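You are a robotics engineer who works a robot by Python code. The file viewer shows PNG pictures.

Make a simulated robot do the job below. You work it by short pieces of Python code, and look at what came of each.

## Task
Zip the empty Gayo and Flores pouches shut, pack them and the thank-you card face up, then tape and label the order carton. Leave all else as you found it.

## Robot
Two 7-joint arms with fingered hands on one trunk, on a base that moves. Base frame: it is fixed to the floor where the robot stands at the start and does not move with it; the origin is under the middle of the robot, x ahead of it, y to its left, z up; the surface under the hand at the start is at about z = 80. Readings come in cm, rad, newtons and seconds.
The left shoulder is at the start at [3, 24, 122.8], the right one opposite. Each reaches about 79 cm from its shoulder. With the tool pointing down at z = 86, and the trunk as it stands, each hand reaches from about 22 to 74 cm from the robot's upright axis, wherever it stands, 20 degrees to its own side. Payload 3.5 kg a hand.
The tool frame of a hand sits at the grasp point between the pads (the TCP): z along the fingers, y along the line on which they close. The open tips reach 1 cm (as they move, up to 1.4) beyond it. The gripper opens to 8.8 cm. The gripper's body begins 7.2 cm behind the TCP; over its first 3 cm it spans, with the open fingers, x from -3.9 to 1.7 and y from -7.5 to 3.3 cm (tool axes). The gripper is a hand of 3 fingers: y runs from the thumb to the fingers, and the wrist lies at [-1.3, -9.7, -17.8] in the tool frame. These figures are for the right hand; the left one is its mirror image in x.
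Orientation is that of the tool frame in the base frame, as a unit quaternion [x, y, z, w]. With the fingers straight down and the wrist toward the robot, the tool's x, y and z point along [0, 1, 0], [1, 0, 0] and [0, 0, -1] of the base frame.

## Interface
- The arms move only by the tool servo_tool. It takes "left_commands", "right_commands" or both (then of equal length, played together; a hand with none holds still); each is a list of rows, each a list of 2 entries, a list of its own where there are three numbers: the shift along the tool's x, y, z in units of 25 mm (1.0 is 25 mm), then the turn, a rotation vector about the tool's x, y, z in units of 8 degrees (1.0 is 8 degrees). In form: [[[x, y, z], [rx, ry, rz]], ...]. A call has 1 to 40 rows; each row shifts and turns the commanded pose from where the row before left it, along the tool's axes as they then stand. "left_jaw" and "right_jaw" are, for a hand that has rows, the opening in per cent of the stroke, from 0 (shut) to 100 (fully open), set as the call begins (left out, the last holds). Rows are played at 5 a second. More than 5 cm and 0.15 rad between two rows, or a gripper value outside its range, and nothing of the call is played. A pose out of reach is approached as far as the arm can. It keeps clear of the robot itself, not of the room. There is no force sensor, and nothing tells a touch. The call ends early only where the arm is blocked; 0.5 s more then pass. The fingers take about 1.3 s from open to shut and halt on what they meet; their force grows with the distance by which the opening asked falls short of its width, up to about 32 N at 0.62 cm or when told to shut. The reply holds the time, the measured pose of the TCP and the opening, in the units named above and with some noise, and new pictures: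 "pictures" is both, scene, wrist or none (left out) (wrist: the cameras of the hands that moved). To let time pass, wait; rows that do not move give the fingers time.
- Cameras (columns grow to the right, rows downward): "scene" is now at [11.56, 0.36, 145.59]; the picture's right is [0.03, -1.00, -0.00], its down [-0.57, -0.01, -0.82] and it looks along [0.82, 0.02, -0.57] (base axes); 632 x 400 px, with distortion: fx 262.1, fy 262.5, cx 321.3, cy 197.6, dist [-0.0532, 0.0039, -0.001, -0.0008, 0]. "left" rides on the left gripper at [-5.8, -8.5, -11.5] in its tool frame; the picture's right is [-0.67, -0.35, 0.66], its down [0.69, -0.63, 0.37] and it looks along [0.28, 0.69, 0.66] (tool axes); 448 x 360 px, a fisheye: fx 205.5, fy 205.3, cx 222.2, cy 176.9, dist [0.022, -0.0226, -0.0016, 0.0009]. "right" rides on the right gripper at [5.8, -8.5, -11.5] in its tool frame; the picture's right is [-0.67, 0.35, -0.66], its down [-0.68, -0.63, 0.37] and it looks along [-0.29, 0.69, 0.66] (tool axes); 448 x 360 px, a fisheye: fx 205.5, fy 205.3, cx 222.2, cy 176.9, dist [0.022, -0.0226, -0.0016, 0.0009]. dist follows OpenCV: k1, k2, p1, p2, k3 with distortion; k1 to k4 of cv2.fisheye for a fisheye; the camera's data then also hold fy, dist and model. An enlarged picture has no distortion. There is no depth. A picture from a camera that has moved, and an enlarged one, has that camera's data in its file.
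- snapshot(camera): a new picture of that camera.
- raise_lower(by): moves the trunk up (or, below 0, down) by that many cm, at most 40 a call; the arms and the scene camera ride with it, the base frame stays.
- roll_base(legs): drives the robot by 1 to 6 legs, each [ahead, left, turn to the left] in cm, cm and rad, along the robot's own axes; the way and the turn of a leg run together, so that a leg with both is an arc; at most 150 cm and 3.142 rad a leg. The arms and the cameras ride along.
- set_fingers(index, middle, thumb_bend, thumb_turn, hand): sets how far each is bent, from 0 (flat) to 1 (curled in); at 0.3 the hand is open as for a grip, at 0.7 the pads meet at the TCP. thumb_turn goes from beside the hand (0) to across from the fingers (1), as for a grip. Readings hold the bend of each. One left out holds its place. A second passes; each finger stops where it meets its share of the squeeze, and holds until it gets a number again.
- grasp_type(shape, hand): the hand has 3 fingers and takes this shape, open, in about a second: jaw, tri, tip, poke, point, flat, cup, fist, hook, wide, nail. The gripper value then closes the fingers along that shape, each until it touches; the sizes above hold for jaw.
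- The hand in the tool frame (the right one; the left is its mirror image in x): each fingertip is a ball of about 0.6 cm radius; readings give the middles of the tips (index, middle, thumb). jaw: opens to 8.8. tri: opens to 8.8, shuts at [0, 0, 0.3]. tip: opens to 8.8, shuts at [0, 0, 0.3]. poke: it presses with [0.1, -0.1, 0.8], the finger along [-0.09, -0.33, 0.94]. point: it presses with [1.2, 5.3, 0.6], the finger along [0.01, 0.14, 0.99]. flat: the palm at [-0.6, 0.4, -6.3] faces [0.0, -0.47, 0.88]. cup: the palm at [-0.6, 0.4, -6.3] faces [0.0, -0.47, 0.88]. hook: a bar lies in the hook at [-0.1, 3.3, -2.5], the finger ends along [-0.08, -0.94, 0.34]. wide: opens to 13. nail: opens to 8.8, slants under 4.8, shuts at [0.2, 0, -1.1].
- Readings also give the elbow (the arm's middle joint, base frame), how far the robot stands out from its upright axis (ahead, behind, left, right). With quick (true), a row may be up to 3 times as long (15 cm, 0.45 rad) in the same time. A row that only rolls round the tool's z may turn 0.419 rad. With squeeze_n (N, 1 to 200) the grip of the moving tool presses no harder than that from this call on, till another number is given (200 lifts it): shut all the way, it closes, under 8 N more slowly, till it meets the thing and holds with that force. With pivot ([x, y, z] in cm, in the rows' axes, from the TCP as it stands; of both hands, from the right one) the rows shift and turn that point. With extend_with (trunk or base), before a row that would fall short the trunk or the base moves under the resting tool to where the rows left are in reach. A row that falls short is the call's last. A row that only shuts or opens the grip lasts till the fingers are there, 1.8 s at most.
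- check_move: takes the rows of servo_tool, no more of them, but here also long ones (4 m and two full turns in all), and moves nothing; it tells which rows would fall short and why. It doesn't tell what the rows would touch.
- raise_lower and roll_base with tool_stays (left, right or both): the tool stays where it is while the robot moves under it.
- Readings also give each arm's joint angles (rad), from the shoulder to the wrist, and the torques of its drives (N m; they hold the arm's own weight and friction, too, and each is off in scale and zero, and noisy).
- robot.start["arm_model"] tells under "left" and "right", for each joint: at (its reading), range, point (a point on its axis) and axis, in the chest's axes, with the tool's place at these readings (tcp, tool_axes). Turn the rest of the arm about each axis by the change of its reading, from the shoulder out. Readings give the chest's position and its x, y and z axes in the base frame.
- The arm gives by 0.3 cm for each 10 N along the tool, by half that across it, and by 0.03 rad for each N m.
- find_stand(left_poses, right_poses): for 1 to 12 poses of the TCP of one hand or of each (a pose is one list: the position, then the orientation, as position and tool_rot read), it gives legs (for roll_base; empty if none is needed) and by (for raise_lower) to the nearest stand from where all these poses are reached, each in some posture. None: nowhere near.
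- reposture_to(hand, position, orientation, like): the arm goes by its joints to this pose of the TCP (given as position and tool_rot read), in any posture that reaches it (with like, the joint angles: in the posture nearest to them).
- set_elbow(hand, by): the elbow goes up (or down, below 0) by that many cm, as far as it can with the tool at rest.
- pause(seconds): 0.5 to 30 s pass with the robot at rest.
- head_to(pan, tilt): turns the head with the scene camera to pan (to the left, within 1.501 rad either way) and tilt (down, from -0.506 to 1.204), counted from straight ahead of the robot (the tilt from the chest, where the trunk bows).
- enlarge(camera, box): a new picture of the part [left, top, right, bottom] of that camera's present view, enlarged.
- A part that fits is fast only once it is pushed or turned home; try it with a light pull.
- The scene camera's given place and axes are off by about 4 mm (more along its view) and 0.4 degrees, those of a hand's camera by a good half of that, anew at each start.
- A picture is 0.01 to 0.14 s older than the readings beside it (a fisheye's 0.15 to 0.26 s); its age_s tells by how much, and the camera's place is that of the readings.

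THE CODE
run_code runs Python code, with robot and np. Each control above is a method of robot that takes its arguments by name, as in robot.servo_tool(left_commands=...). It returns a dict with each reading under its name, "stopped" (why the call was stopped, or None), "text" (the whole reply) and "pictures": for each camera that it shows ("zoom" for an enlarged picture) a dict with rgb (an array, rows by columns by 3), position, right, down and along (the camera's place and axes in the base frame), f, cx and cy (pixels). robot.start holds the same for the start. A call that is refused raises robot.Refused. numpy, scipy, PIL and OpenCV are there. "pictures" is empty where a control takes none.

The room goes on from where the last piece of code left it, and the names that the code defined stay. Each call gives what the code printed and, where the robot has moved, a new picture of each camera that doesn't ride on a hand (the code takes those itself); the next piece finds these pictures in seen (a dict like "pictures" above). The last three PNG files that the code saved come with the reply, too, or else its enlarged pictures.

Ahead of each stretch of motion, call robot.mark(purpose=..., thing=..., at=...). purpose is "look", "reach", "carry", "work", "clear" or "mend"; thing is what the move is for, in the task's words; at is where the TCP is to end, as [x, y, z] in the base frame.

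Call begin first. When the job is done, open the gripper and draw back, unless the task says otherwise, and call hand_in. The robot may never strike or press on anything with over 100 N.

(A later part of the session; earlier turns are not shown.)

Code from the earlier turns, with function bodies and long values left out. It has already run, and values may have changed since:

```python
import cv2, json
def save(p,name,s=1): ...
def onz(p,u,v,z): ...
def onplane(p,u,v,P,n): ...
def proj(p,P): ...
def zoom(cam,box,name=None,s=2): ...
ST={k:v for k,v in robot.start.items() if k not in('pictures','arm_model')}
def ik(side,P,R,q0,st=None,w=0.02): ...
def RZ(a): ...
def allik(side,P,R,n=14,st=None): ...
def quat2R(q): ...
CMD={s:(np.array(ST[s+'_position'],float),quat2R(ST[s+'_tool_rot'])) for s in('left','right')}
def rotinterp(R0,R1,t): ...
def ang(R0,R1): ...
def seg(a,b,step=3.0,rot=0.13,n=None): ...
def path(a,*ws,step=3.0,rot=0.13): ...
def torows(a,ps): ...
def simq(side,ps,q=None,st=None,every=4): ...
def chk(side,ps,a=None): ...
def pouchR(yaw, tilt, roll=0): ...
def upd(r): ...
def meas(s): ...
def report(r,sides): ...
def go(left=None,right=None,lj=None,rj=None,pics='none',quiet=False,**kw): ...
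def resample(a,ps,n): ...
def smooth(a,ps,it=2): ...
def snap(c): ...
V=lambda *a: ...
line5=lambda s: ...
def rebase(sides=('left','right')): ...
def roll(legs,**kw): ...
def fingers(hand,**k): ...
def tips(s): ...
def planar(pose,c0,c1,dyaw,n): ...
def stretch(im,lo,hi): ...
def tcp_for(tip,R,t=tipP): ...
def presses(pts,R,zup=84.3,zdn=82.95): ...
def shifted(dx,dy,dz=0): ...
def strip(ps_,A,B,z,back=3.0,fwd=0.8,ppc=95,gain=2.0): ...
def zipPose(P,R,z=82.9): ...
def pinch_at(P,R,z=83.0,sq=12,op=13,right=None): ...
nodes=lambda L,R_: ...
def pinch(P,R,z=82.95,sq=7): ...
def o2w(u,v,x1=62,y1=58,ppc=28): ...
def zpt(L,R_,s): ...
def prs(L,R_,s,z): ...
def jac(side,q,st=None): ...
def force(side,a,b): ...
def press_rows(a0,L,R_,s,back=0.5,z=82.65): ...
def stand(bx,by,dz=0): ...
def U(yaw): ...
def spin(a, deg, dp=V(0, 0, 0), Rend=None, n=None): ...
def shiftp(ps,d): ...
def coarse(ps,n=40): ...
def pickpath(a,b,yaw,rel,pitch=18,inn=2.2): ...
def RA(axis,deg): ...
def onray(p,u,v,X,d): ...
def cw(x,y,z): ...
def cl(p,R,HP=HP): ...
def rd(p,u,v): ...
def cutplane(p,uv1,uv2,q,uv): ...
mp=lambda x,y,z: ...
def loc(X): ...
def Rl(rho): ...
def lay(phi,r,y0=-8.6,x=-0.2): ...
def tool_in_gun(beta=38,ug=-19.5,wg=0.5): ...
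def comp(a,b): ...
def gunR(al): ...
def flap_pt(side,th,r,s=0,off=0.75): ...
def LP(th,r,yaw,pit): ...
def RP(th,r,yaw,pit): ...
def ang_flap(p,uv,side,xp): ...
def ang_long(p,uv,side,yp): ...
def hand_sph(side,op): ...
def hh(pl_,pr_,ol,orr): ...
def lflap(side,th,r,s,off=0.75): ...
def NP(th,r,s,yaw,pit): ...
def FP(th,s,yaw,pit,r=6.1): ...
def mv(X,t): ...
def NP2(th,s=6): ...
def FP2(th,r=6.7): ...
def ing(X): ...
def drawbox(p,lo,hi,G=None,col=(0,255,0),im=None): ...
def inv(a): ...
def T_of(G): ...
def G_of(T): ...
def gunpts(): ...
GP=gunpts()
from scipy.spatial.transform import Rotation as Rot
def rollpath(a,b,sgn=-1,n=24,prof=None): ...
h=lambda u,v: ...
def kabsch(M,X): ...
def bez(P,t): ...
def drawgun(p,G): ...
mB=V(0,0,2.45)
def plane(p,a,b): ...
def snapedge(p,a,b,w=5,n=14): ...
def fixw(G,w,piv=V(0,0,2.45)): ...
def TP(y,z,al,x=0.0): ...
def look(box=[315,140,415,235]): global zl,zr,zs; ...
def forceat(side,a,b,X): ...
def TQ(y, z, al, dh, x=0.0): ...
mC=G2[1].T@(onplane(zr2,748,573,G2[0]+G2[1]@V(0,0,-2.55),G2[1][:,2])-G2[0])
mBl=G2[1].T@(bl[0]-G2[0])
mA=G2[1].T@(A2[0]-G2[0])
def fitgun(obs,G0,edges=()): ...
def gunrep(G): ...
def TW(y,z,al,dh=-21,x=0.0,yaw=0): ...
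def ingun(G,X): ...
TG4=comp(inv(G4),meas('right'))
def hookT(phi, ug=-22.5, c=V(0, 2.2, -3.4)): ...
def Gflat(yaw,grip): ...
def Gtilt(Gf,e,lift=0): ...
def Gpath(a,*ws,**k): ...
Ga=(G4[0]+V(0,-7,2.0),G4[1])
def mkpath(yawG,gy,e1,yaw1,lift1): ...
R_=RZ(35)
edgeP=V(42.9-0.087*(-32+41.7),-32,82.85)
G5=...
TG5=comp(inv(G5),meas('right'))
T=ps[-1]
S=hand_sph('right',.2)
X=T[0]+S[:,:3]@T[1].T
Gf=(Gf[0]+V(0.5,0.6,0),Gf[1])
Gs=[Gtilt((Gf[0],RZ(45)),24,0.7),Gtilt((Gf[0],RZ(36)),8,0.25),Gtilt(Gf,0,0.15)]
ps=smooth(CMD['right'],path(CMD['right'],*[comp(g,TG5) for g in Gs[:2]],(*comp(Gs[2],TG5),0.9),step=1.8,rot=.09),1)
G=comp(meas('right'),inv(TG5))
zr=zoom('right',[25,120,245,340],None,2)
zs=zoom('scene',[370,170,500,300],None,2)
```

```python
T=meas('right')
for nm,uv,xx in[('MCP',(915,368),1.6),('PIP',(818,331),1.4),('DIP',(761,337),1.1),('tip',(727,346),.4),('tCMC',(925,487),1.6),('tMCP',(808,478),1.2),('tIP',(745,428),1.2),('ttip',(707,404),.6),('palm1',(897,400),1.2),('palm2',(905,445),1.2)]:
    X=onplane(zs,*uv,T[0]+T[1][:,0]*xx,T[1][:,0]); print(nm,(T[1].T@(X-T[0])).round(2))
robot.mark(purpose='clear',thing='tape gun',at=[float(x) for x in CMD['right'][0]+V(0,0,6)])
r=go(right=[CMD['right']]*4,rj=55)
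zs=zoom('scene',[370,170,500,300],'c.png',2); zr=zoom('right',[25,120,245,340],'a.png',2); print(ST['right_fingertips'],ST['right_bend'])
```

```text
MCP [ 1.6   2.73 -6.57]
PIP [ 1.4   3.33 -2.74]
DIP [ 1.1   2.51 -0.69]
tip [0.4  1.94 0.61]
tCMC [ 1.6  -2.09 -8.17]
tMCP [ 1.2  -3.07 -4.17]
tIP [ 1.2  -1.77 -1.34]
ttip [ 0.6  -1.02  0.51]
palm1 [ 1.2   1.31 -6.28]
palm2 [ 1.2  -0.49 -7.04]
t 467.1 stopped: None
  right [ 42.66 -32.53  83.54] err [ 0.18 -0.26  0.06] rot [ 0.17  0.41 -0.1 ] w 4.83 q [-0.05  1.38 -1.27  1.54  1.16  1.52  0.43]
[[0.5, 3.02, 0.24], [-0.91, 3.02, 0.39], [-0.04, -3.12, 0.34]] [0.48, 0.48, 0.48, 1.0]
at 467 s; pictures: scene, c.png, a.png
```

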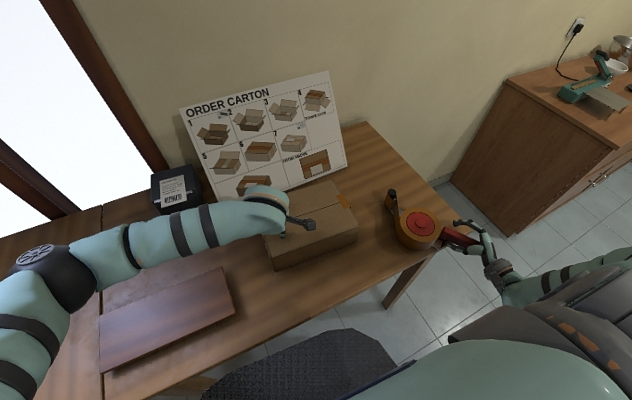

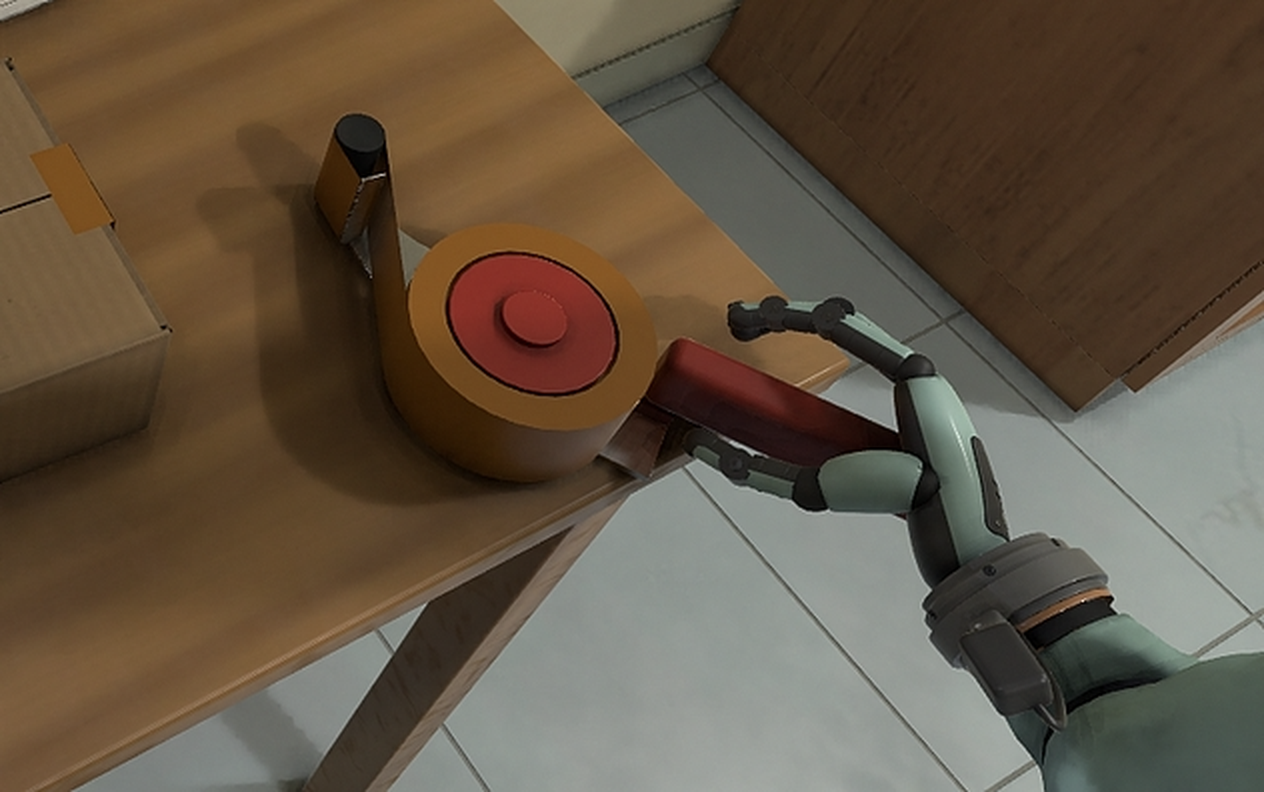

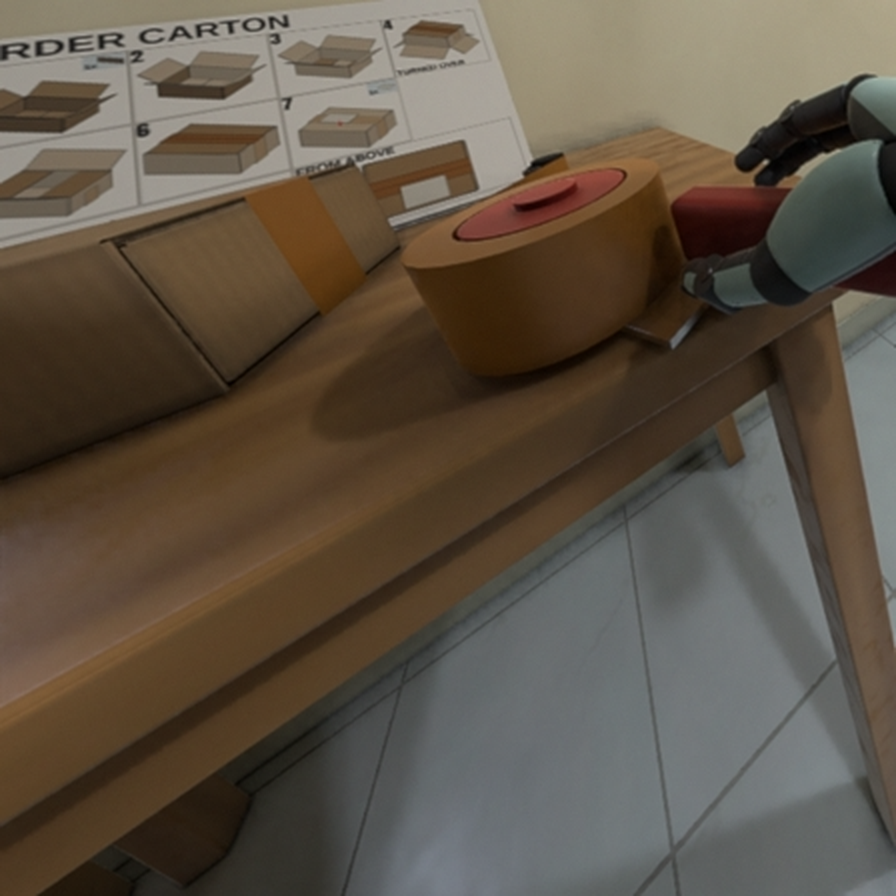

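```python
Gm=fitgun([(zs,mA,534,316),(zs,mB,359,133),(zr,mB,544,160),(zr,mA,545,192),(zr,mC,671,346),(zs,mC,650,477),(zs,mBl,362,181)],Gf,[(zr,(406,272),(458,365))])
print(Gm,np.degrees(np.arctan2(Gm[1][1,0],Gm[1][0,0])))
yg=np.degrees(np.arctan2(Gm[1][1,0],Gm[1][0,0])); c_=Gm[0]+Gm[1]@V(-12,4,0); Gt=(V(c_[0],c_[1],82.85)-RZ(yg)@V(-12,4,0),RZ(yg)); print(Gt[0],c_)
save(drawbox(zs,(-30.4,2.9,-0.6),(-17.9,4.9,2.3),Gt),'c.png'); save(drawbox(zr,(-30.4,2.9,-0.6),(-17.9,4.9,2.3),Gt),'a.png')
n_t=V(0,-.47,.883); f_t=V(0,.883,.47)
def gripT(n,f,ug=-23.0,c=V(0,0.6,-5.05)):
    n=np.array(n,float);f=np.array(f,float); R=np.c_[np.cross(f,n),f,n]@np.c_[V(1,0,0),f_t/np.linalg.norm(f_t),n_t/np.linalg.norm(n_t)].T
    return V(ug,3.9,0.85)-R@c,R
def slerpG(a,b,sgn_axis,n):
    rv=Rot.from_matrix(b[1]@a[1].T).as_rotvec()
    if rv@sgn_axis<0: rv=rv*(1-2*np.pi/np.linalg.norm(rv))
    return [(a[0]+(b[0]-a[0])*k/n,Rot.from_rotvec(rv*k/n).as_matrix()@a[1]) for k in range(1,n+1)]
key=[(cw(0,-12.6,84),0),(cw(0,-12.6,88.5),0),(cw(0,-11,89.8),5),(cw(0,0,89.8),10),(cw(0,10.5,89.8),20),(cw(0,12.3,88.4),60),(cw(0,12.3,83.5),60),(cw(0,12.3,83.5),20)]
for nm,TH in[('B1',gripT((0,-1,0),(0,0,-1))),('B2',gripT((0,1,0),(0,0,-1)))]:
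    print(nm); Gu=(cw(0,-19,86),gunR(0)); qs=allik('right',*comp(Gu,TH),n=10); seen_=[]
    for q in qs:
        if any(np.abs(q[4:]-s[4:]).max()<.8 for s in seen_): continue
        seen_.append(q); print(' upright',q)
        back=[comp(g,TH) for g in slerpG(Gu,Gt,V(0,0,-1),20)]; simq('right',back,q,every=6)
        print('  run'); simq('right',path(comp(Gu,TH),*[comp((p,gunR(al)),TH) for p,al in key]),q,every=6)
```

```text
2.86 -0.3   3.  ] 24.58
 upright [-0.12  1.13 -0.03  2.   -0.32  0.08  2.93]
0 [ 61.73 -17.89 108.77] [-0.15  1.09  0.    1.98 -0.27  0.04  2.98] 0.0
6 [ 61.26 -32.98 102.96] [-0.23  0.79  0.22  1.88  0.23 -0.35  3.  ] 0.0
12 [ 53.74 -41.45  92.35] [-0.1   0.22  0.63  1.89  0.49 -0.98  3.  ] 0.0
18 [ 43.81 -39.48  82.91] [ 0.53 -0.26  1.48  1.97  0.24 -1.55  3.  ] 0.0
19 [ 42.37 -38.22  81.86] [ 0.67 -0.27  1.65  1.98  0.16 -1.59  3.  ] 0.0
  run
0 [ 61.02 -13.13 108.33] [-0.09  1.1  -0.09  2.04 -0.32  0.01  2.93] 0.0
6 [ 61.    -5.27 112.64] [ 0.15  1.25 -0.32  2.27 -0.1  -0.43  2.98] 0.0
12 [ 60.94  10.58 112.07] [ 0.59  0.85 -0.76  2.34  0.13 -1.09  2.79] 0.0
18 [ 60.89  25.9  107.71] [ 0.85  0.35 -1.02  2.04  0.18 -1.54  2.61] 0.0
24 [60.85 35.53 96.72] [ 0.99 -0.01 -1.24  1.49  0.2  -1.67  2.46] 0.0
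30 [ 60.89  25.8  103.07] [ 0.8   0.39 -1.13  1.97 -0.02 -1.39  2.78] 0.0
31 [ 60.9   23.85 104.83] [ 0.76  0.45 -1.09  2.03 -0.06 -1.32  2.85] 0.0
B2
 upright [ 0.14 -0.05  0.32  2.27  0.   -0.88 -1.25]
0 [ 60.88 -27.29 107.91] [ 0.21 -0.09  0.41  2.24 -0.01 -0.96 -1.19] 0.0
6 [ 55.39 -38.8   98.31] [ 0.58 -0.1   0.92  1.98 -0.14 -1.41 -0.8 ] 0.0
12 [ 45.54 -40.42  87.71] [ 0.79  0.03  1.38  1.68 -0.26 -1.78 -0.42] 0.0
18 [ 37.4  -32.55  82.05] [ 0.93  0.18  1.87  1.47 -0.39 -2.14 -0.02] 0.0
19 [ 36.61 -30.69  81.86] [ 0.96  0.21  1.96  1.46 -0.41 -2.2   0.05] 0.0
  run
0 [ 61.06 -22.61 108.33] [ 0.13 -0.12  0.27  2.27 -0.09 -0.84 -1.26] 0.0
6 [ 61.03 -14.71 113.47] [ 0.19 -0.31  0.07  2.34 -0.36 -0.92 -1.32] 0.0
12 [ 60.97   1.33 114.03] [ 0.15 -0.4  -0.43  2.1  -1.09 -1.01 -0.86] 0.0
18 [ 60.92  18.18 112.37] [ 0.41 -0.4  -0.71  1.53 -1.3  -1.42 -0.5 ] 0.0
24 [ 60.87  30.79 104.93] [ 1.12 -0.4  -1.54  0.7  -0.04 -2.18  0.08] 0.56
25 [ 60.87  30.79 102.48] [ 1.08 -0.4  -1.57  0.67 -0.07 -2.16  0.1 ] 1.41
30 [ 60.92  17.58 107.14] [ 0.9  -0.01 -1.23  1.47 -0.12 -2.39  0.32] 0.0
31 [ 60.93  14.94 108.07] [ 0.87  0.05 -1.16  1.6  -0.12 -2.39  0.34] 0.0
 upright [ 0.09  0.87 -0.2   2.27 -0.12 -1.36  0.03]
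0 [ 60.88 -27.29 107.91] [ 0.1   0.83 -0.13  2.23 -0.03 -1.42  0.04] 0.0
6 [ 55.39 -38.8   98.31] [ 0.16  0.58  0.27  1.95  0.39 -1.82  0.17] 0.0
12 [ 45.54 -40.42  87.71] [ 0.29  0.35  0.71  1.66  0.6  -2.27  0.4 ] 0.0
18 [ 37.4  -32.55  82.05] [ 0.57  0.16  1.38  1.47  0.58 -2.78  0.72] 0.0
19 [ 36.61 -30.69  81.86] [ 0.64  0.15  1.52  1.46  0.54 -2.86  0.78] 0.0
  run
0 [ 61.06 -22.61 108.33] [ 0.12  0.81 -0.26  2.27 -0.16 -1.41  0.02] 0.0
6 [ 61.03 -14.71 113.47] [ 0.33  0.61 -0.4   2.35 -0.14 -1.7  -0.17] 0.0
12 [ 60.97   1.33 114.03] [ 0.57  0.22 -0.76  2.12 -0.41 -1.95 -0.2 ] 0.0
18 [ 60.92  18.18 112.37] [ 0.77 -0.11 -1.01  1.54 -0.57 -2.05 -0.18] 0.0
24 [ 60.87  30.79 104.93] [ 1.12 -0.4  -1.54  0.7  -0.04 -2.19  0.08] 0.56
25 [ 60.87  30.79 102.48] [ 1.08 -0.4  -1.57  0.67 -0.07 -2.16  0.1 ] 1.41
30 [ 60.92  17.58 107.14] [ 0.9  -0.01 -1.23  1.47 -0.12 -2.39  0.32] 0.0
31 [ 60.93  14.94 108.07] [ 0.87  0.05 -1.16  1.6  -0.12 -2.39  0.34] 0.0
 upright [ 1.73  1.38 -2.34  2.29  2.2   2.04 -3.  ]
0 [ 60.88 -27.29 107.91] [ 1.72  1.43 -2.31  2.25  2.35  1.95 -2.91] 0.0
5 [ 56.75 -37.48 100.15] [ 0.51  1.54 -0.85  2.03  2.86  1.71 -3.  ] 0.96
6 [ 55.39 -38.8   98.31] [ 0.36  1.48 -0.68  2.    2.86  1.73 -3.  ] 2.42
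7 [ 53.9  -39.83  96.44] [ 0.24  1.41 -0.56  1.96  2.86  1.76 -3.  ] 3.8
8 [ 52.31 -40.56  94.57] [ 0.15  1.35 -0.46  1.93  2.86  1.8  -3.  ] 5.1
9 [ 50.65 -40.98  92.73] [ 0.08  1.28 -0.38  1.91  2.86  1.84 -3.  ] 6.34
10 [ 48.95 -41.1   90.95] [ 0.03  1.21 -0.31  1.89  2.86  1.88 -3.  ] 7.5
11 [ 47.23 -40.91  89.27] [-0.02  1.14 -0.24  1.87  2.86  1.93 -3.  ] 8.59
12 [ 45.54 -40.42  87.71] [-0.05  1.07 -0.18  1.86  2.86  1.98 -3.  ] 9.6
13 [ 43.89 -39.66  86.29] [-0.08  1.01 -0.13  1.85  2.86  2.04 -3.  ] 10.52
14 [ 42.33 -38.64  85.04] [-0.1   0.94 -0.08  1.85  2.86  2.11 -3.  ] 11.35
15 [ 40.87 -37.39  83.97] [-0.12  0.88 -0.02  1.84  2.86  2.17 -3.  ] 12.08
16 [ 39.55 -35.94  83.11] [-0.14  0.81  0.03  1.84  2.86  2.25 -3.  ] 12.69
17 [ 38.38 -34.31  82.47] [-0.15  0.75  0.08  1.84  2.86  2.32 -3.  ] 13.18
18 [ 37.4  -32.55  82.05] [-0.16  0.69  0.14  1.84  2.86  2.4  -3.  ] 13.55
19 [ 36.61 -30.69  81.86] [-0.16  0.62  0.19  1.85  2.86  2.48 -3.  ] 13.77
  run
0 [ 61.06 -22.61 108.33] [ 1.79  1.25 -2.42  2.29  2.2   2.18 -3.  ] 0.0
6 [ 61.03 -14.71 113.47] [ 2.11  0.86 -2.55  2.36  2.47  2.42 -3.  ] 0.0
11 [ 60.98  -1.62 113.95] [ 2.19  0.39 -2.37  2.2   2.86  2.52 -3.  ] 0.67
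12 [ 60.97   1.33 114.03] [ 2.2   0.31 -2.37  2.17  2.86  2.54 -3.  ] 2.35
13 [ 60.96   4.28 114.12] [ 2.2   0.24 -2.37  2.14  2.86  2.56 -3.  ] 4.09
14 [ 60.95   7.24 114.2 ] [ 2.21  0.17 -2.37  2.1   2.86  2.55 -3.  ] 5.86
15 [ 60.94  10.19 114.28] [ 2.21  0.12 -2.36  2.06  2.86  2.54 -3.  ] 7.65
16 [ 60.93  13.14 114.37] [ 2.22  0.07 -2.36  2.02  2.86  2.53 -3.  ] 9.45
17 [ 60.92  15.66 113.37] [ 2.21 -0.01 -2.41  1.98  2.86  2.49 -3.  ] 11.48
18 [ 60.92  18.18 112.37] [ 2.2  -0.08 -2.46  1.93  2.86  2.45 -3.  ] 13.55
19 [ 60.91  20.71 111.37] [ 2.2  -0.14 -2.5   1.89  2.86  2.4  -3.  ] 15.64
20 [ 60.9   23.23 110.38] [ 2.2  -0.2  -2.55  1.86  2.86  2.34 -3.  ] 17.72
21 [ 60.89  25.75 109.38] [ 2.21 -0.23 -2.57  1.83  2.86  2.26 -3.  ] 19.78
22 [ 60.88  28.27 108.38] [ 2.23 -0.25 -2.57  1.82  2.86  2.18 -3.  ] 21.88
23 [ 60.87  30.79 107.38] [ 2.26 -0.27 -2.57  1.81  2.86  2.09 -3.  ] 23.95
24 [ 60.87  30.79 104.93] [ 2.2  -0.29 -2.57  1.76  2.86  2.09 -3.  ] 24.18
25 [ 60.87  30.79 102.48] [ 2.13 -0.3  -2.57  1.71  2.86  2.08 -3.  ] 24.42
26 [ 60.88  28.15 103.41] [ 2.09 -0.28 -2.57  1.71  2.86  2.18 -3.  ] 21.89
27 [ 60.89  25.51 104.34] [ 2.06 -0.26 -2.57  1.71  2.86  2.28 -3.  ] 19.32
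28 [ 60.9   22.87 105.28] [ 2.04 -0.24 -2.56  1.72  2.86  2.36 -3.  ] 16.79
29 [ 60.91  20.22 106.21] [ 2.05 -0.18 -2.5   1.76  2.86  2.43 -3.  ] 14.26
30 [ 60.92  17.58 107.14] [ 2.06 -0.12 -2.44  1.81  2.86  2.49 -3.  ] 11.71
31 [ 60.93  14.94 108.07] [ 2.07 -0.05 -2.38  1.85  2.86  2.54 -3.  ] 9.16
 upright [ 0.24 -0.27  0.49  2.28  2.86  0.84  1.08]
0 [ 60.88 -27.29 107.91] [ 0.33 -0.29  0.59  2.24  2.76  0.91  1.13] 0.0
6 [ 55.39 -38.8   98.31] [ 0.68 -0.17  1.05  1.98  2.21  1.32  1.45] 0.0
12 [ 45.54 -40.42  87.71] [0.79 0.03 1.38 1.68 1.77 1.78 1.61] 0.0
18 [ 37.4  -32.55  82.05] [0.85 0.16 1.76 1.47 1.29 2.28 1.6 ] 0.0
19 [ 36.61 -30.69  81.86] [0.87 0.18 1.84 1.46 1.18 2.36 1.58] 0.0
  run
0 [ 61.06 -22.61 108.33] [ 0.22 -0.35  0.45  2.28  2.83  0.78  1.08] 0.0
6 [ 61.03 -14.71 113.47] [ 0.2  -0.4   0.12  2.34  2.35  0.86  1.24] 0.0
12 [ 60.97   1.33 114.03] [ 0.15 -0.4  -0.43  2.1   1.51  1.01  1.74] 0.0
18 [ 60.92  18.18 112.37] [ 0.41 -0.4  -0.71  1.53  1.02  1.42  1.82] 0.0
24 [ 60.87  30.79 104.93] [ 1.13 -0.4  -1.55  0.7   1.58  2.19  1.68] 0.55
25 [ 60.87  30.79 102.48] [ 1.08 -0.4  -1.57  0.67  1.57  2.16  1.74] 1.41
30 [ 60.92  17.58 107.14] [ 0.98  0.01 -1.3   1.47  1.22  2.52  1.61] 0.0
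31 [ 60.93  14.94 108.07] [ 0.95  0.08 -1.24  1.61  1.2   2.55  1.61] 0.0
 upright [ 0.13  1.01 -0.3   2.27  2.23  1.46  2.51]
0 [ 60.88 -27.29 107.91] [ 0.14  1.01 -0.26  2.23  2.29  1.53  2.52] 0.0
6 [ 55.39 -38.8   98.31] [0.1  0.97 0.   1.95 2.62 1.85 2.57] 0.0
12 [ 45.54 -40.42  87.71] [0.04 0.88 0.2  1.64 2.86 2.14 2.61] 0.0
18 [ 37.4  -32.55  82.05] [-0.03  0.69  0.41  1.45  2.86  2.6   2.54] 0.0
19 [ 36.61 -30.69  81.86] [-0.05  0.66  0.43  1.43  2.86  2.69  2.54] 0.0
  run
0 [ 61.06 -22.61 108.33] [ 0.17  0.95 -0.36  2.28  2.16  1.51  2.45] 0.0
6 [ 61.03 -14.71 113.47] [ 0.39  0.73 -0.48  2.36  1.95  1.8   2.  ] 0.0
12 [ 60.97   1.33 114.03] [ 0.56  0.21 -0.75  2.12  1.46  1.93  1.67] 0.0
18 [ 60.92  18.18 112.37] [ 0.71 -0.15 -0.95  1.54  1.18  1.94  1.62] 0.0
24 [ 60.87  30.79 104.93] [ 1.13 -0.4  -1.55  0.7   1.58  2.19  1.68] 0.55
25 [ 60.87  30.79 102.48] [ 1.08 -0.4  -1.57  0.67  1.57  2.16  1.74] 1.41
30 [ 60.92  17.58 107.14] [ 0.98  0.01 -1.3   1.47  1.22  2.52  1.61] 0.0
31 [ 60.93  14.94 108.07] [ 0.95  0.08 -1.24  1.61  1.2   2.55  1.61] 0.0
at 467 s; pictures: c.png, a.png
```

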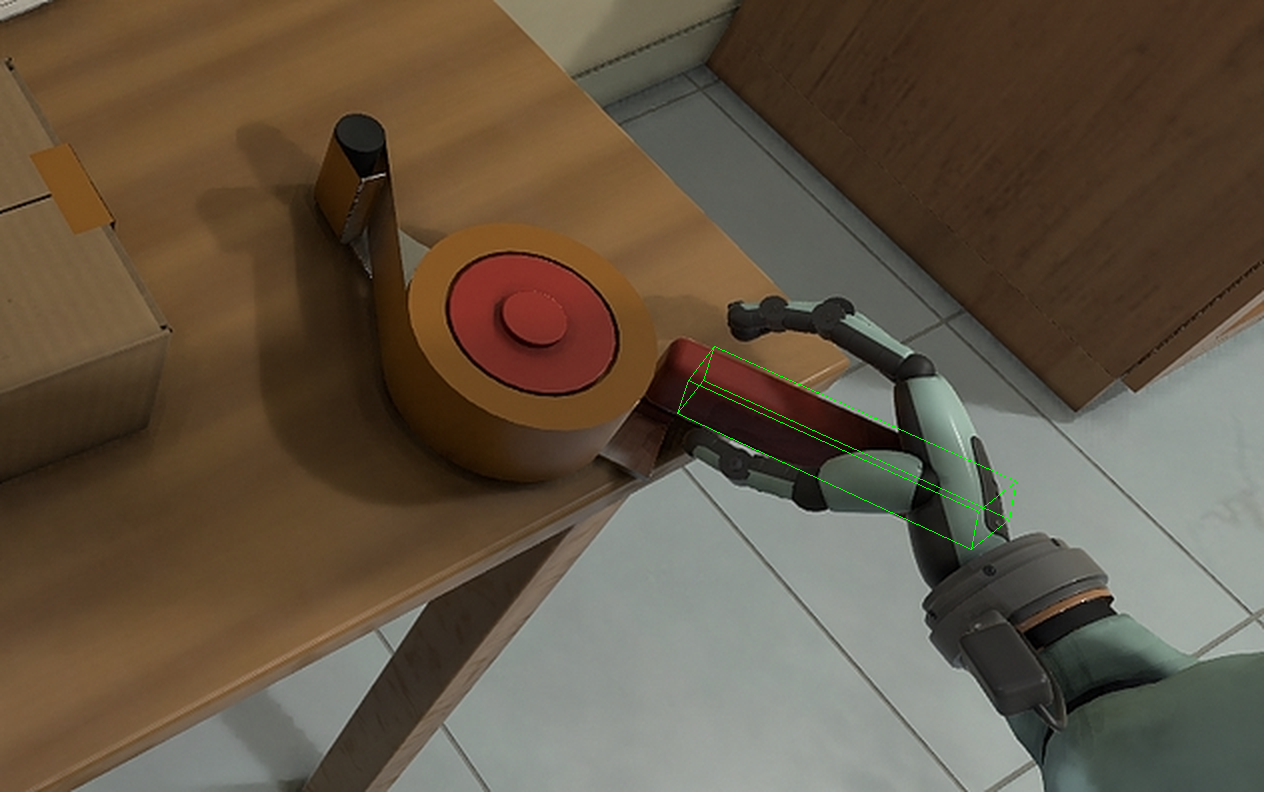

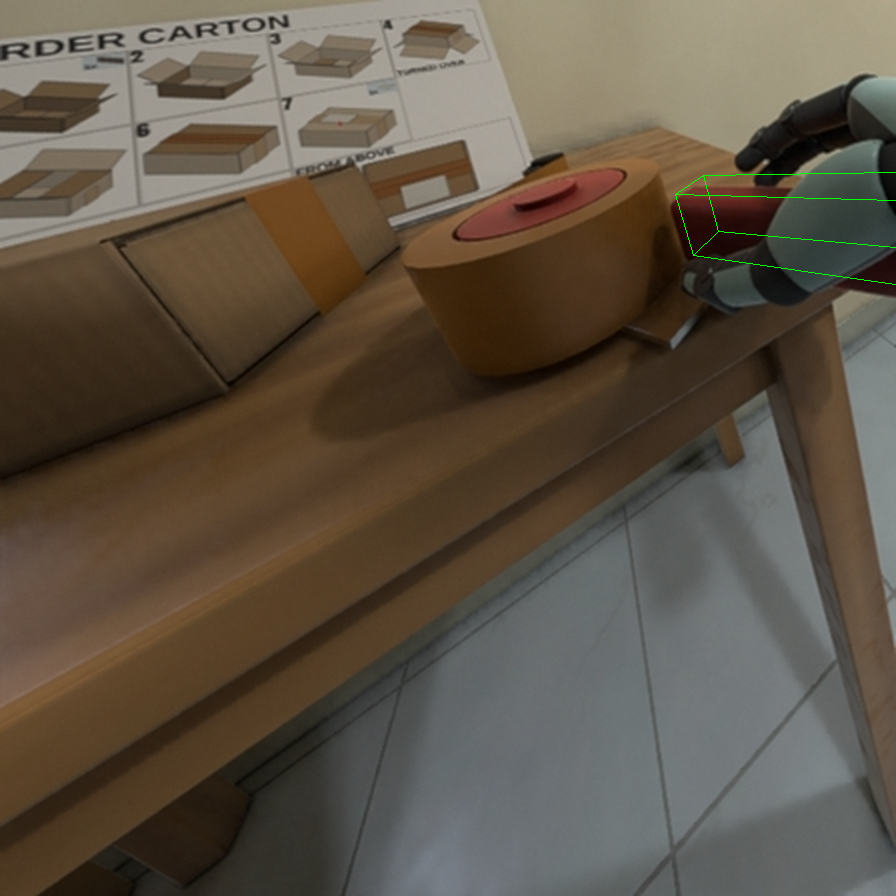

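```python
def line_in_gun(G,e1,e2,u):
    (p1,a1,b1),(p2,a2,b2)=e1,e2
    n1=plane(p1,*snapedge(p1,a1,b1,4)); n2=plane(p2,*snapedge(p2,a2,b2,4))
    A=np.array([n1,n2,G[1][:,0]]); b=np.array([n1@p1['position'],n2@p2['position'],G[1][:,0]@G[0]+u]); return ingun(G,np.linalg.solve(A,b))
for u in(-19,-22,-25):
    print(line_in_gun(Gt,(zs,(702,346),(890,428)),(zr,(702,188),(780,189)),u),line_in_gun(Gt,(zs,(722,438),(798,465)),(zr,(845,288),(893,293)),u))
print(Gt[0],yg,Gm[0],Gm[1][:,2])
TH=gripT((0,-1,0),(0,0,-1)); seen_=[]
for q in allik('right',*comp(Gt,TH),n=14):
    if any(np.abs(q[4:]-s[4:]).max()<.8 for s in seen_): continue
    seen_.append(q); qq=q; errs=[]; qs=[]
    Gu=(cw(0,-19,86),gunR(0))
    for T in [comp(g,TH) for g in slerpG(Gt,Gu,V(0,0,1),20)]+path(comp(Gu,TH),*[comp((p,gunR(al)),TH) for p,al in key]):
        qq,e=ik('right',*T,qq,w=.3); errs.append(e); qs.append(qq)
    print('B1',q,'max err',round(max(errs),1),qs[10],qs[19],qs[32],qs[44])
```

```text
[-19.     2.46   1.54] [-19.     4.62  -1.34]
[-22.     2.5    1.58] [-22.     3.76  -2.1 ]
[-25.     2.54   1.63] [-25.     2.89  -2.86]
[ 60.13 -23.58  82.85] 37.405053940256686 [ 60.13 -23.58  83.16] [-0.02  0.01  1.  ]
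B1 [-0.37  1.16 -0.16  1.94  0.87 -1.28 -1.35] max err 0.0 [-0.26  1.32 -0.23  1.87 -0.39 -0.73 -1.74] [ 0.01  1.49 -0.41  2.01 -1.54 -0.43 -1.65] [ 0.95  1.06 -1.17  2.35  0.03 -1.21 -3.  ] [ 1.8  -0.04 -1.97  1.49  0.9  -1.59 -2.98]
B1 [ 0.67 -0.27  1.65  1.98  0.16 -1.59  3.  ] max err 0.0 [ 0.29 -0.05  1.06  1.9   0.97 -1.1   1.85] [ 0.18  0.13  0.66  2.02  1.65 -1.34  1.07] [ 0.15 -0.4  -0.01  2.31  0.67 -1.27  1.14] [ 0.42 -0.37 -0.74  1.47 -0.46 -1.21  1.67]
B1 [ 0.38 -0.24  1.29  1.97  2.41  1.69 -0.85] max err 12.4 [ 1.23  0.01  2.14  1.92  2.86  1.8  -3.  ] [ 0.67 -0.22  0.9   2.34  2.86  2.19 -3.  ] [ 0.36  0.52 -0.47  2.33  2.86  1.05 -1.46] [ 0.79 -0.1  -1.06  1.49  2.2   1.55 -1.86]
B1 [-0.27  0.38  0.41  1.95  2.86  1.68  0.12] max err 12.4 [ 1.23  0.01  2.14  1.92  2.86  1.8  -3.  ] [ 0.67 -0.22  0.9   2.34  2.86  2.19 -3.  ] [ 0.36  0.52 -0.47  2.33  2.86  1.05 -1.46] [ 0.79 -0.1  -1.06  1.49  2.2   1.55 -1.86]
at 467 s; pictures: none, as the robot has not moved
```

```python
def gripT(n,f,ug=-23.7,c=V(0,0.6,-5.0)):
    n=np.array(n,float);f=np.array(f,float); R=np.c_[np.cross(f,n),f,n]@np.c_[V(1,0,0),f_t/np.linalg.norm(f_t),n_t/np.linalg.norm(n_t)].T
    return V(ug,3.55,0.05)-R@c,R
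TH=gripT((0,-1,0),(0,0,-1)); Tg=comp(Gt,TH); CMD['right']=meas('right'); a=CMD['right']
for uv in[(420,578),(560,510),(700,445),(845,368)]: print(ingun(Gt,onz(zs,*uv,80)))
rv=Rot.from_matrix(Tg[1]@a[1].T).as_rotvec(); print(np.degrees(rv),np.degrees(np.linalg.norm(rv)))
up=(a[0]+V(-1,0,8),a[1]); vv=Gt[1][:,1]
pre1=(Tg[0]+vv*6+V(0,0,9),Tg[1]); pre2=(Tg[0]+vv*6,Tg[1])
Gu=(cw(0,-19,86),gunR(0))
for sg in(1,-1):
    toG=[up]+slerpG(up,pre1,rv*sg,6 if sg>0 else 8)+[pre2,Tg]
    seq=toG+[comp(g,TH) for g in slerpG(Gt,Gu,V(0,0,1),8)]+[comp((p,gunR(al)),TH) for p,al in key]
    print(sg,len(toG),len(seq)); chk('right',seq)
    q=np.array(ST['right_joint angles'])
    for T in path(a,*toG): q,e=ik('right',*T,q,w=.3)
    print(q,e)
```

```text
[-10.86  17.21  -2.85]
[-15.12  10.88  -2.85]
[-19.71   4.3   -2.85]
[-24.66  -3.53  -2.85]
[ 119.37  -17.95 -102.93] 158.63596971497776
1 9 25
right hand would fall short: row 14, 15, 16, 17, 18, 19, 20, 21, 22, 23, 24, 25 (row 14: joint 5, 7 at its end (1 is at the shoulder); short by 7.0 cm and 0.349 rad; the last pose is in reach with the trunk moved by -10.0 cm; with extend_with the robot looks for a place from which the rows are in reach)
right fingertips at the last pose, as now bent (base frame): [[64.1, 23.7, 106.1], [64.1, 23.3, 104.8], [58.7, 26.2, 104.6]]
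[ 1.28  1.46 -2.57  1.92  2.86  0.77  2.74] 2.7009180748382566
-1 11 27
right hand would fall short: row 24, 25, 26, 27 (row 24: the arm would meet the other arm; short by 7.0 cm and 0.07 rad; the last pose is in reach with the trunk moved by -10.0 cm; with extend_with the robot looks for a place from which the rows are in reach)
right fingertips at the last pose, as now bent (base frame): [[64.1, 23.8, 106.0], [64.1, 23.4, 104.7], [58.7, 26.3, 104.6]]
[-1.15  2.36 -0.    2.03  0.37 -0.47 -0.22] 7.2245709692362325
at 467 s; pictures: scene
```

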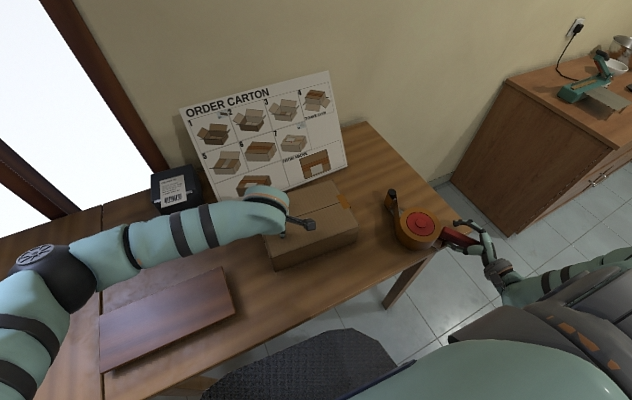

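```python
pre1=(Tg[0]+vv*6+V(0,0,8.5),Tg[1]); up=(a[0]+V(-1.5,0,8),a[1])
ps=path(a,(up[0],up[1],2.7))+slerpG(up,pre1,-rv,26); ps=smooth(a,ps,1)
print(len(ps),max(ang(p[1],q[1]) for p,q in zip(ps[:-1],ps[1:])))
gunS=np.array([(-10.75+3*np.cos(t),6.06+3*np.sin(t),0,3.4) for t in np.arange(0,6.28,.8)]+[(u,3.55,0,1.8) for u in np.arange(-29,-17,1.5)])
def clear_gun(T,G,op=.55):
    S=hand_sph('right',op); X=T[0]+S[:,:3]@T[1].T; Y=G[0]+gunS[:,:3]@G[1].T
    return round((np.linalg.norm(X[:,None]-Y[None],axis=2)-S[:,3][:,None]-gunS[:,3][None]).min(),1),round((X[:,2]-S[:,3]).min(),1),X[13]
for p in ps[::3]: print(clear_gun(p,Gt))
seq=ps+[pre2,Tg]+[comp(g,TH) for g in slerpG(Gt,Gu,V(0,0,1),5)]+[comp((p,gunR(al)),TH) for p,al in key[:4]]
print(len(seq)); r=chk('right',seq)
```

```text
30 0.13517174321381614
(np.float64(1.0), np.float64(82.9), array([ 22.22, -34.65,  87.91]))
(np.float64(5.5), np.float64(88.5), array([ 21.23, -35.05,  93.53]))
(np.float64(5.2), np.float64(89.1), array([ 22.05, -38.94,  95.88]))
(np.float64(4.6), np.float64(88.7), array([ 24.05, -41.93,  98.84]))
(np.float64(4.3), np.float64(88.7), array([ 26.72, -43.14, 102.26]))
(np.float64(4.5), np.float64(89.0), array([ 29.57, -42.42, 105.56]))
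(np.float64(5.0), np.float64(89.3), array([ 32.09, -39.92, 108.16]))
(np.float64(4.3), np.float64(88.2), array([ 33.82, -36.07, 109.61]))
(np.float64(3.5), np.float64(87.2), array([ 34.42, -31.52, 109.64]))
(np.float64(2.7), np.float64(86.1), array([ 33.75, -27.04, 108.19]))
41
Traceback (most recent call last):
  File "code210", line 10, in <module>
    print(len(seq)); r=chk('right',seq)
                       ~~~^^^^^^^^^^^^^
  File "code10", line 30, in chk
    r=robot.check_move(**{side+'_commands':torows(a,ps)}); print(r['text']); return r
Refused: the rows must be a list of 1 to 40 entries
at 467 s; pictures: none, as the robot has not moved
```

```python
seq=ps[:3]+ps[4::2]+[ps[-1],pre2,Tg]+[comp(g,TH) for g in slerpG(Gt,Gu,V(0,0,1),8)]+[comp((p,gunR(al)),TH) for p,al in key[:4]]
r=chk('right',seq)
if 'every row' in r['text']:
    robot.mark(purpose='reach',thing='tape gun (handle, hook grip)',at=[float(x) for x in Tg[0]])
    r=go(right=ps,rj=75)
    r=robot.grasp_type(shape='hook',hand='right'); upd(r); print(r['text'])
    zs=zoom('scene',[370,170,500,300],'c.png',2); pr=snap('right'); save(pr,'a.png',2)
```

```text
every row is in reach
right fingertips at the last pose, as now bent (base frame): [[64.1, 7.4, 113.6], [64.2, 7.2, 112.2], [58.7, 10.1, 112.6]]
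t 473.5 stopped: None
  right [ 38.27 -34.16  89.52] err [-0.09 -0.03 -0.06] rot [-0.53 -0.31  0.22] w 6.66 q [-1.14  2.57 -0.08  2.27  0.29 -0.8   0.23]
time_s: 475.1
left_position: [59.66, 8.54, 89.31]
left_tool_rot: [0.809, 0.587, 0.004, 0.003]
left_width: 7.41
left_shape: jaw
left_bend: [0.36, 0.38, 0.36, 0.99]
left_fingertips: [[-0.47, 4.26, 0.35], [0.89, 4.13, 0.27], [0.16, -4.3, 0.23]]
left_joint angles: [1.189, 0.291, -1.363, 1.59, 0.941, -1.513, 1.782]
left_joint torques: [5.89, 1.31, 1.14, 0.17, 0.81, 0.11, -0.08]
left_elbow: [46.73, 40.91, 110.93]
right_position: [38.24, -34.08, 89.69]
right_tool_rot: [-0.274, 0.809, -0.492, 0.168]
right_width: 4.02
right_shape: hook
right_bend: [0.58, 0.51, 0.35, 0.17]
right_fingertips: [[0.68, 2.8, -1.45], [-0.87, 3.33, -0.78], [3.99, 4.18, -3.58]]
right_joint angles: [-1.134, 2.564, -0.082, 2.274, 0.283, -0.794, 0.234]
right_joint torques: [6.45, 1.2, -0.48, 0.57, -0.13, -0.17, 0.08]
right_elbow: [34.98, -27.12, 135.26]
trunk travel left (down, up): [-30.4, 15.0]
robot x, y, heading: [14.8, 16.99, -0.002]
stands out: [51.5, 26.2, 31.3, 51.6]
chest position: [13.46, 16.93, 123.07]
chest axes: [[0.9982, 0.0011, -0.0607], [-0.001, 1.0, 0.0012], [0.0607, -0.0012, 0.9982]]
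head pan, tilt: [-0.382, 0.85]
at 475 s; pictures: scene, c.png, a.png
```

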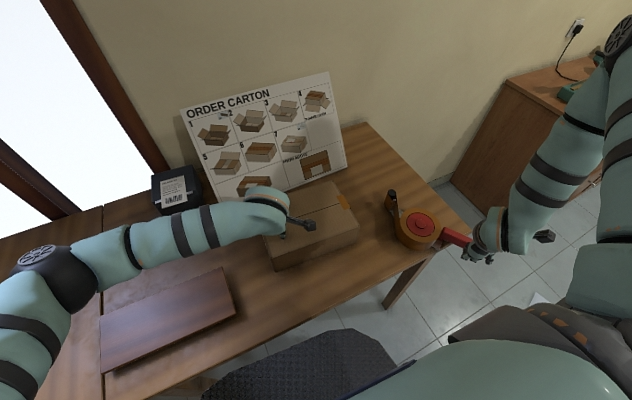

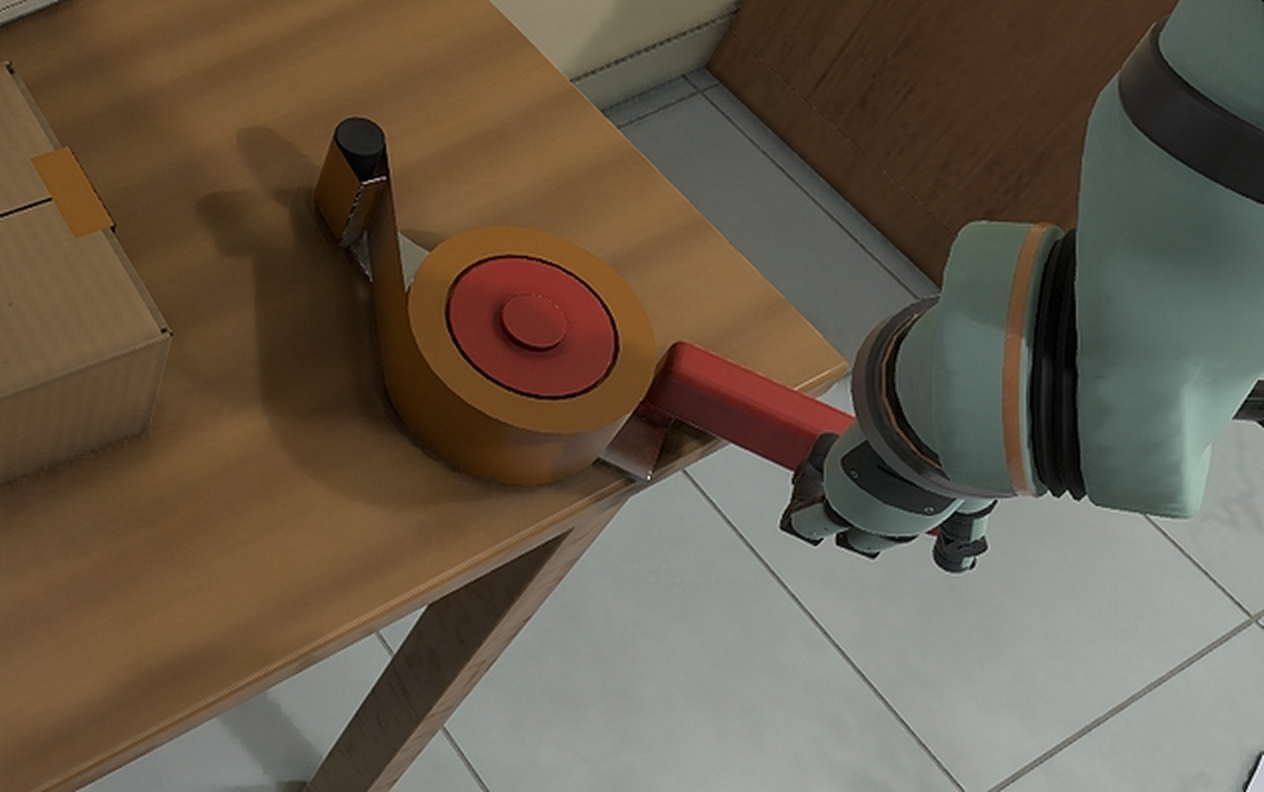

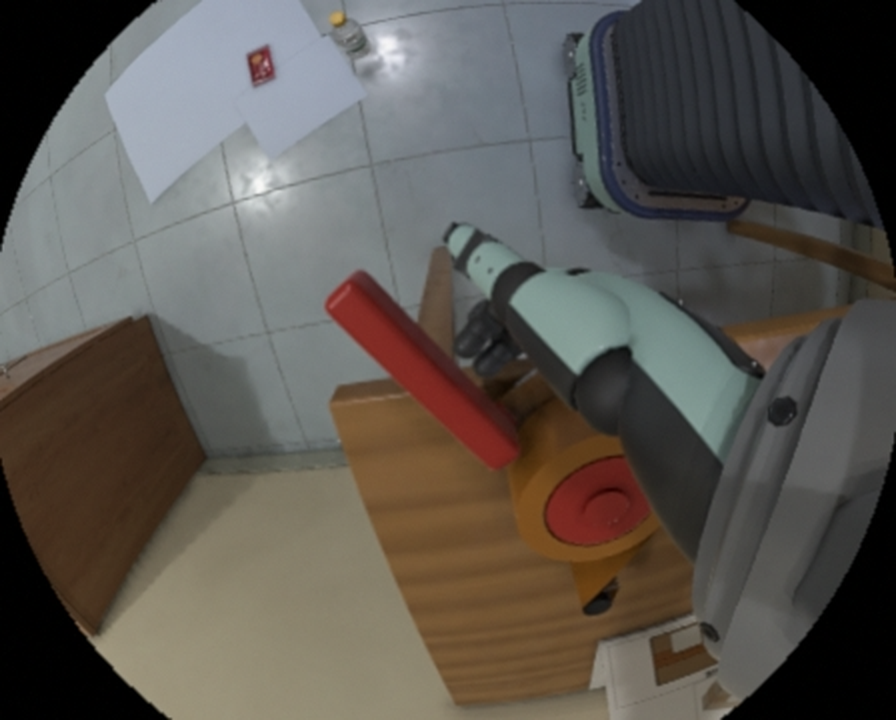

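```python
zr=zoom('right',[140,100,330,290],None,2); HB=((-29.6,2.45,-1.5),(-17.1,4.65,1.6))
im=drawbox(zr,*HB,Gt)
for q in proj(zr,np.array([Gt[0]+Gt[1]@V(*p) for p in[(-15.12,10.88,-2.85),(-19.71,4.3,-2.85),(-22.1,.5,-2.85),(-24.66,-3.53,-2.85)]])): cv2.circle(im,(int(q[0]),int(q[1])),3,(255,0,255),-1)
save(im,'a.png'); save(drawbox(zs,*HB,Gt),'c.png')
```

```text
at 475 s; pictures: a.png, c.png
```

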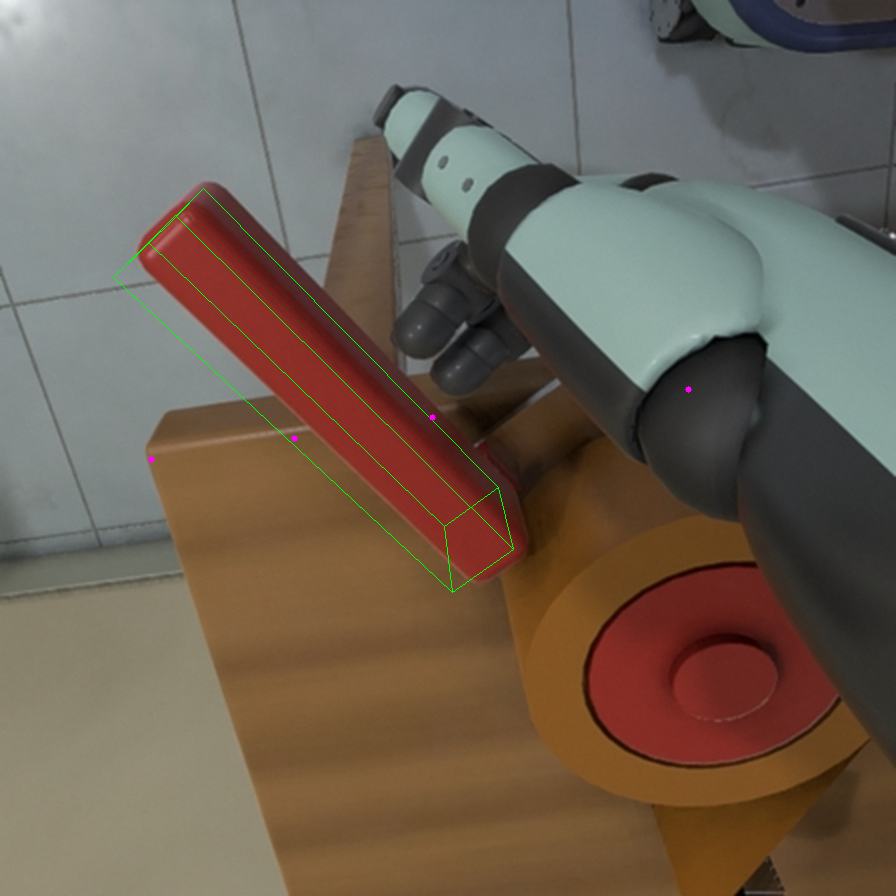

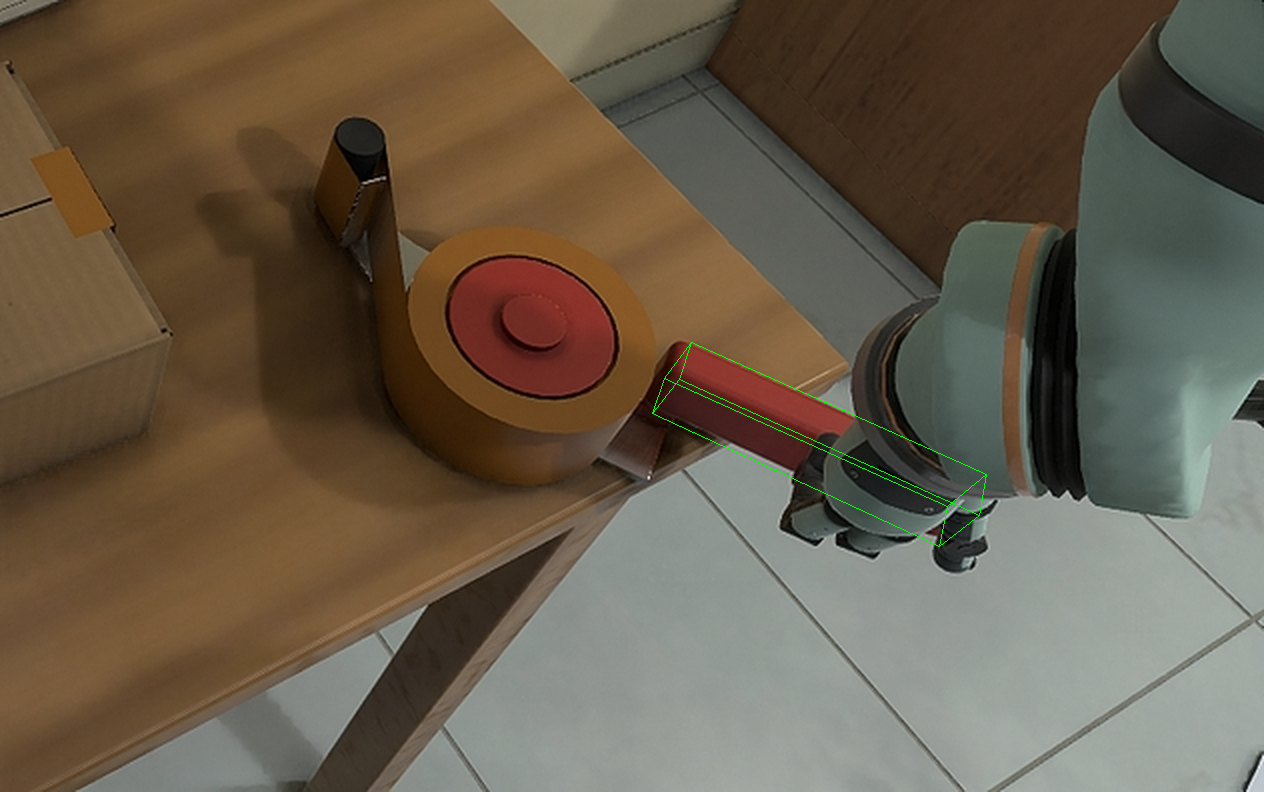

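```python
TH=gripT((0,-1,0),(0,0,-1),ug=-23.9); TH=(TH[0]+V(0,0.35,0.4),TH[1]); Tg=comp(Gt,TH); CMD['right']=meas('right')
ps=smooth(CMD['right'],path(CMD['right'],(Tg[0]+vv*5.6+V(0,0,0.3),Tg[1],2.2),(Tg[0]+vv*1.1,Tg[1],1.0)),1)
r=go(right=ps); print([ingun(Gt,t) for t in tips('right')],ST['right_fingertips'])
zr=zoom('right',[140,100,360,320],'a.png',2); zs=zoom('scene',[400,190,520,300],'c.png',2)
```

```text
time_s: 475.8
left_position: [59.67, 8.54, 89.31]
left_tool_rot: [0.809, 0.587, 0.004, 0.004]
left_width: 7.41
left_shape: jaw
left_bend: [0.36, 0.38, 0.36, 0.99]
left_fingertips: [[-0.47, 4.26, 0.35], [0.89, 4.13, 0.27], [0.16, -4.3, 0.23]]
left_joint angles: [1.192, 0.293, -1.361, 1.593, 0.944, -1.517, 1.784]
left_joint torques: [6.16, 1.25, 1.17, 0.36, 0.77, -0.02, -0.06]
left_elbow: [46.9, 41.06, 110.9]
right_position: [38.29, -34.12, 88.88]
right_tool_rot: [-0.274, 0.809, -0.492, 0.167]
right_width: 4.02
right_shape: hook
right_bend: [0.59, 0.52, 0.76, 0.14]
right_fingertips: [[0.68, 2.8, -1.45], [-0.93, 3.21, -0.79], [4.12, 4.09, -3.5]]
right_joint angles: [-1.166, 2.443, 0.005, 2.258, 0.384, -0.824, 0.052]
right_joint torques: [6.62, 1.51, -0.02, 0.67, -0.15, -0.13, 0.12]
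right_elbow: [32.1, -29.62, 134.01]
right hand out of reach, approached as far as the arm can: row 1 (row 1: joint 1 at its end (1 is at the shoulder); short by 1.3 cm and 0.0 rad)
right joints allow a turn about the tool's z of: [4.712, 0.0]
trunk travel left (down, up): [-30.4, 15.0]
robot x, y, heading: [14.8, 16.99, -0.002]
stands out: [51.5, 26.2, 31.3, 54.2]
chest position: [13.37, 17.02, 122.89]
chest axes: [[0.9981, 0.0012, -0.0619], [-0.0011, 1.0, 0.0013], [0.0619, -0.0012, 0.9981]]
head pan, tilt: [-0.382, 0.85]
t 475.8 stopped: None
  right [ 38.29 -34.12  88.88] err [-2.67  3.74  7.4 ] rot [-0.5  -0.42  0.04] w 4.02 q [-1.17  2.44  0.01  2.26  0.38 -0.82  0.05]
[array([-24.43,   7.47,   4.21]), array([-22.82,   7.08,   3.54]), array([-27.87,   9.88,   4.01])] [[0.68, 2.8, -1.45], [-0.93, 3.21, -0.79], [4.12, 4.09, -3.5]]
at 476 s; pictures: scene, a.png, c.png
```

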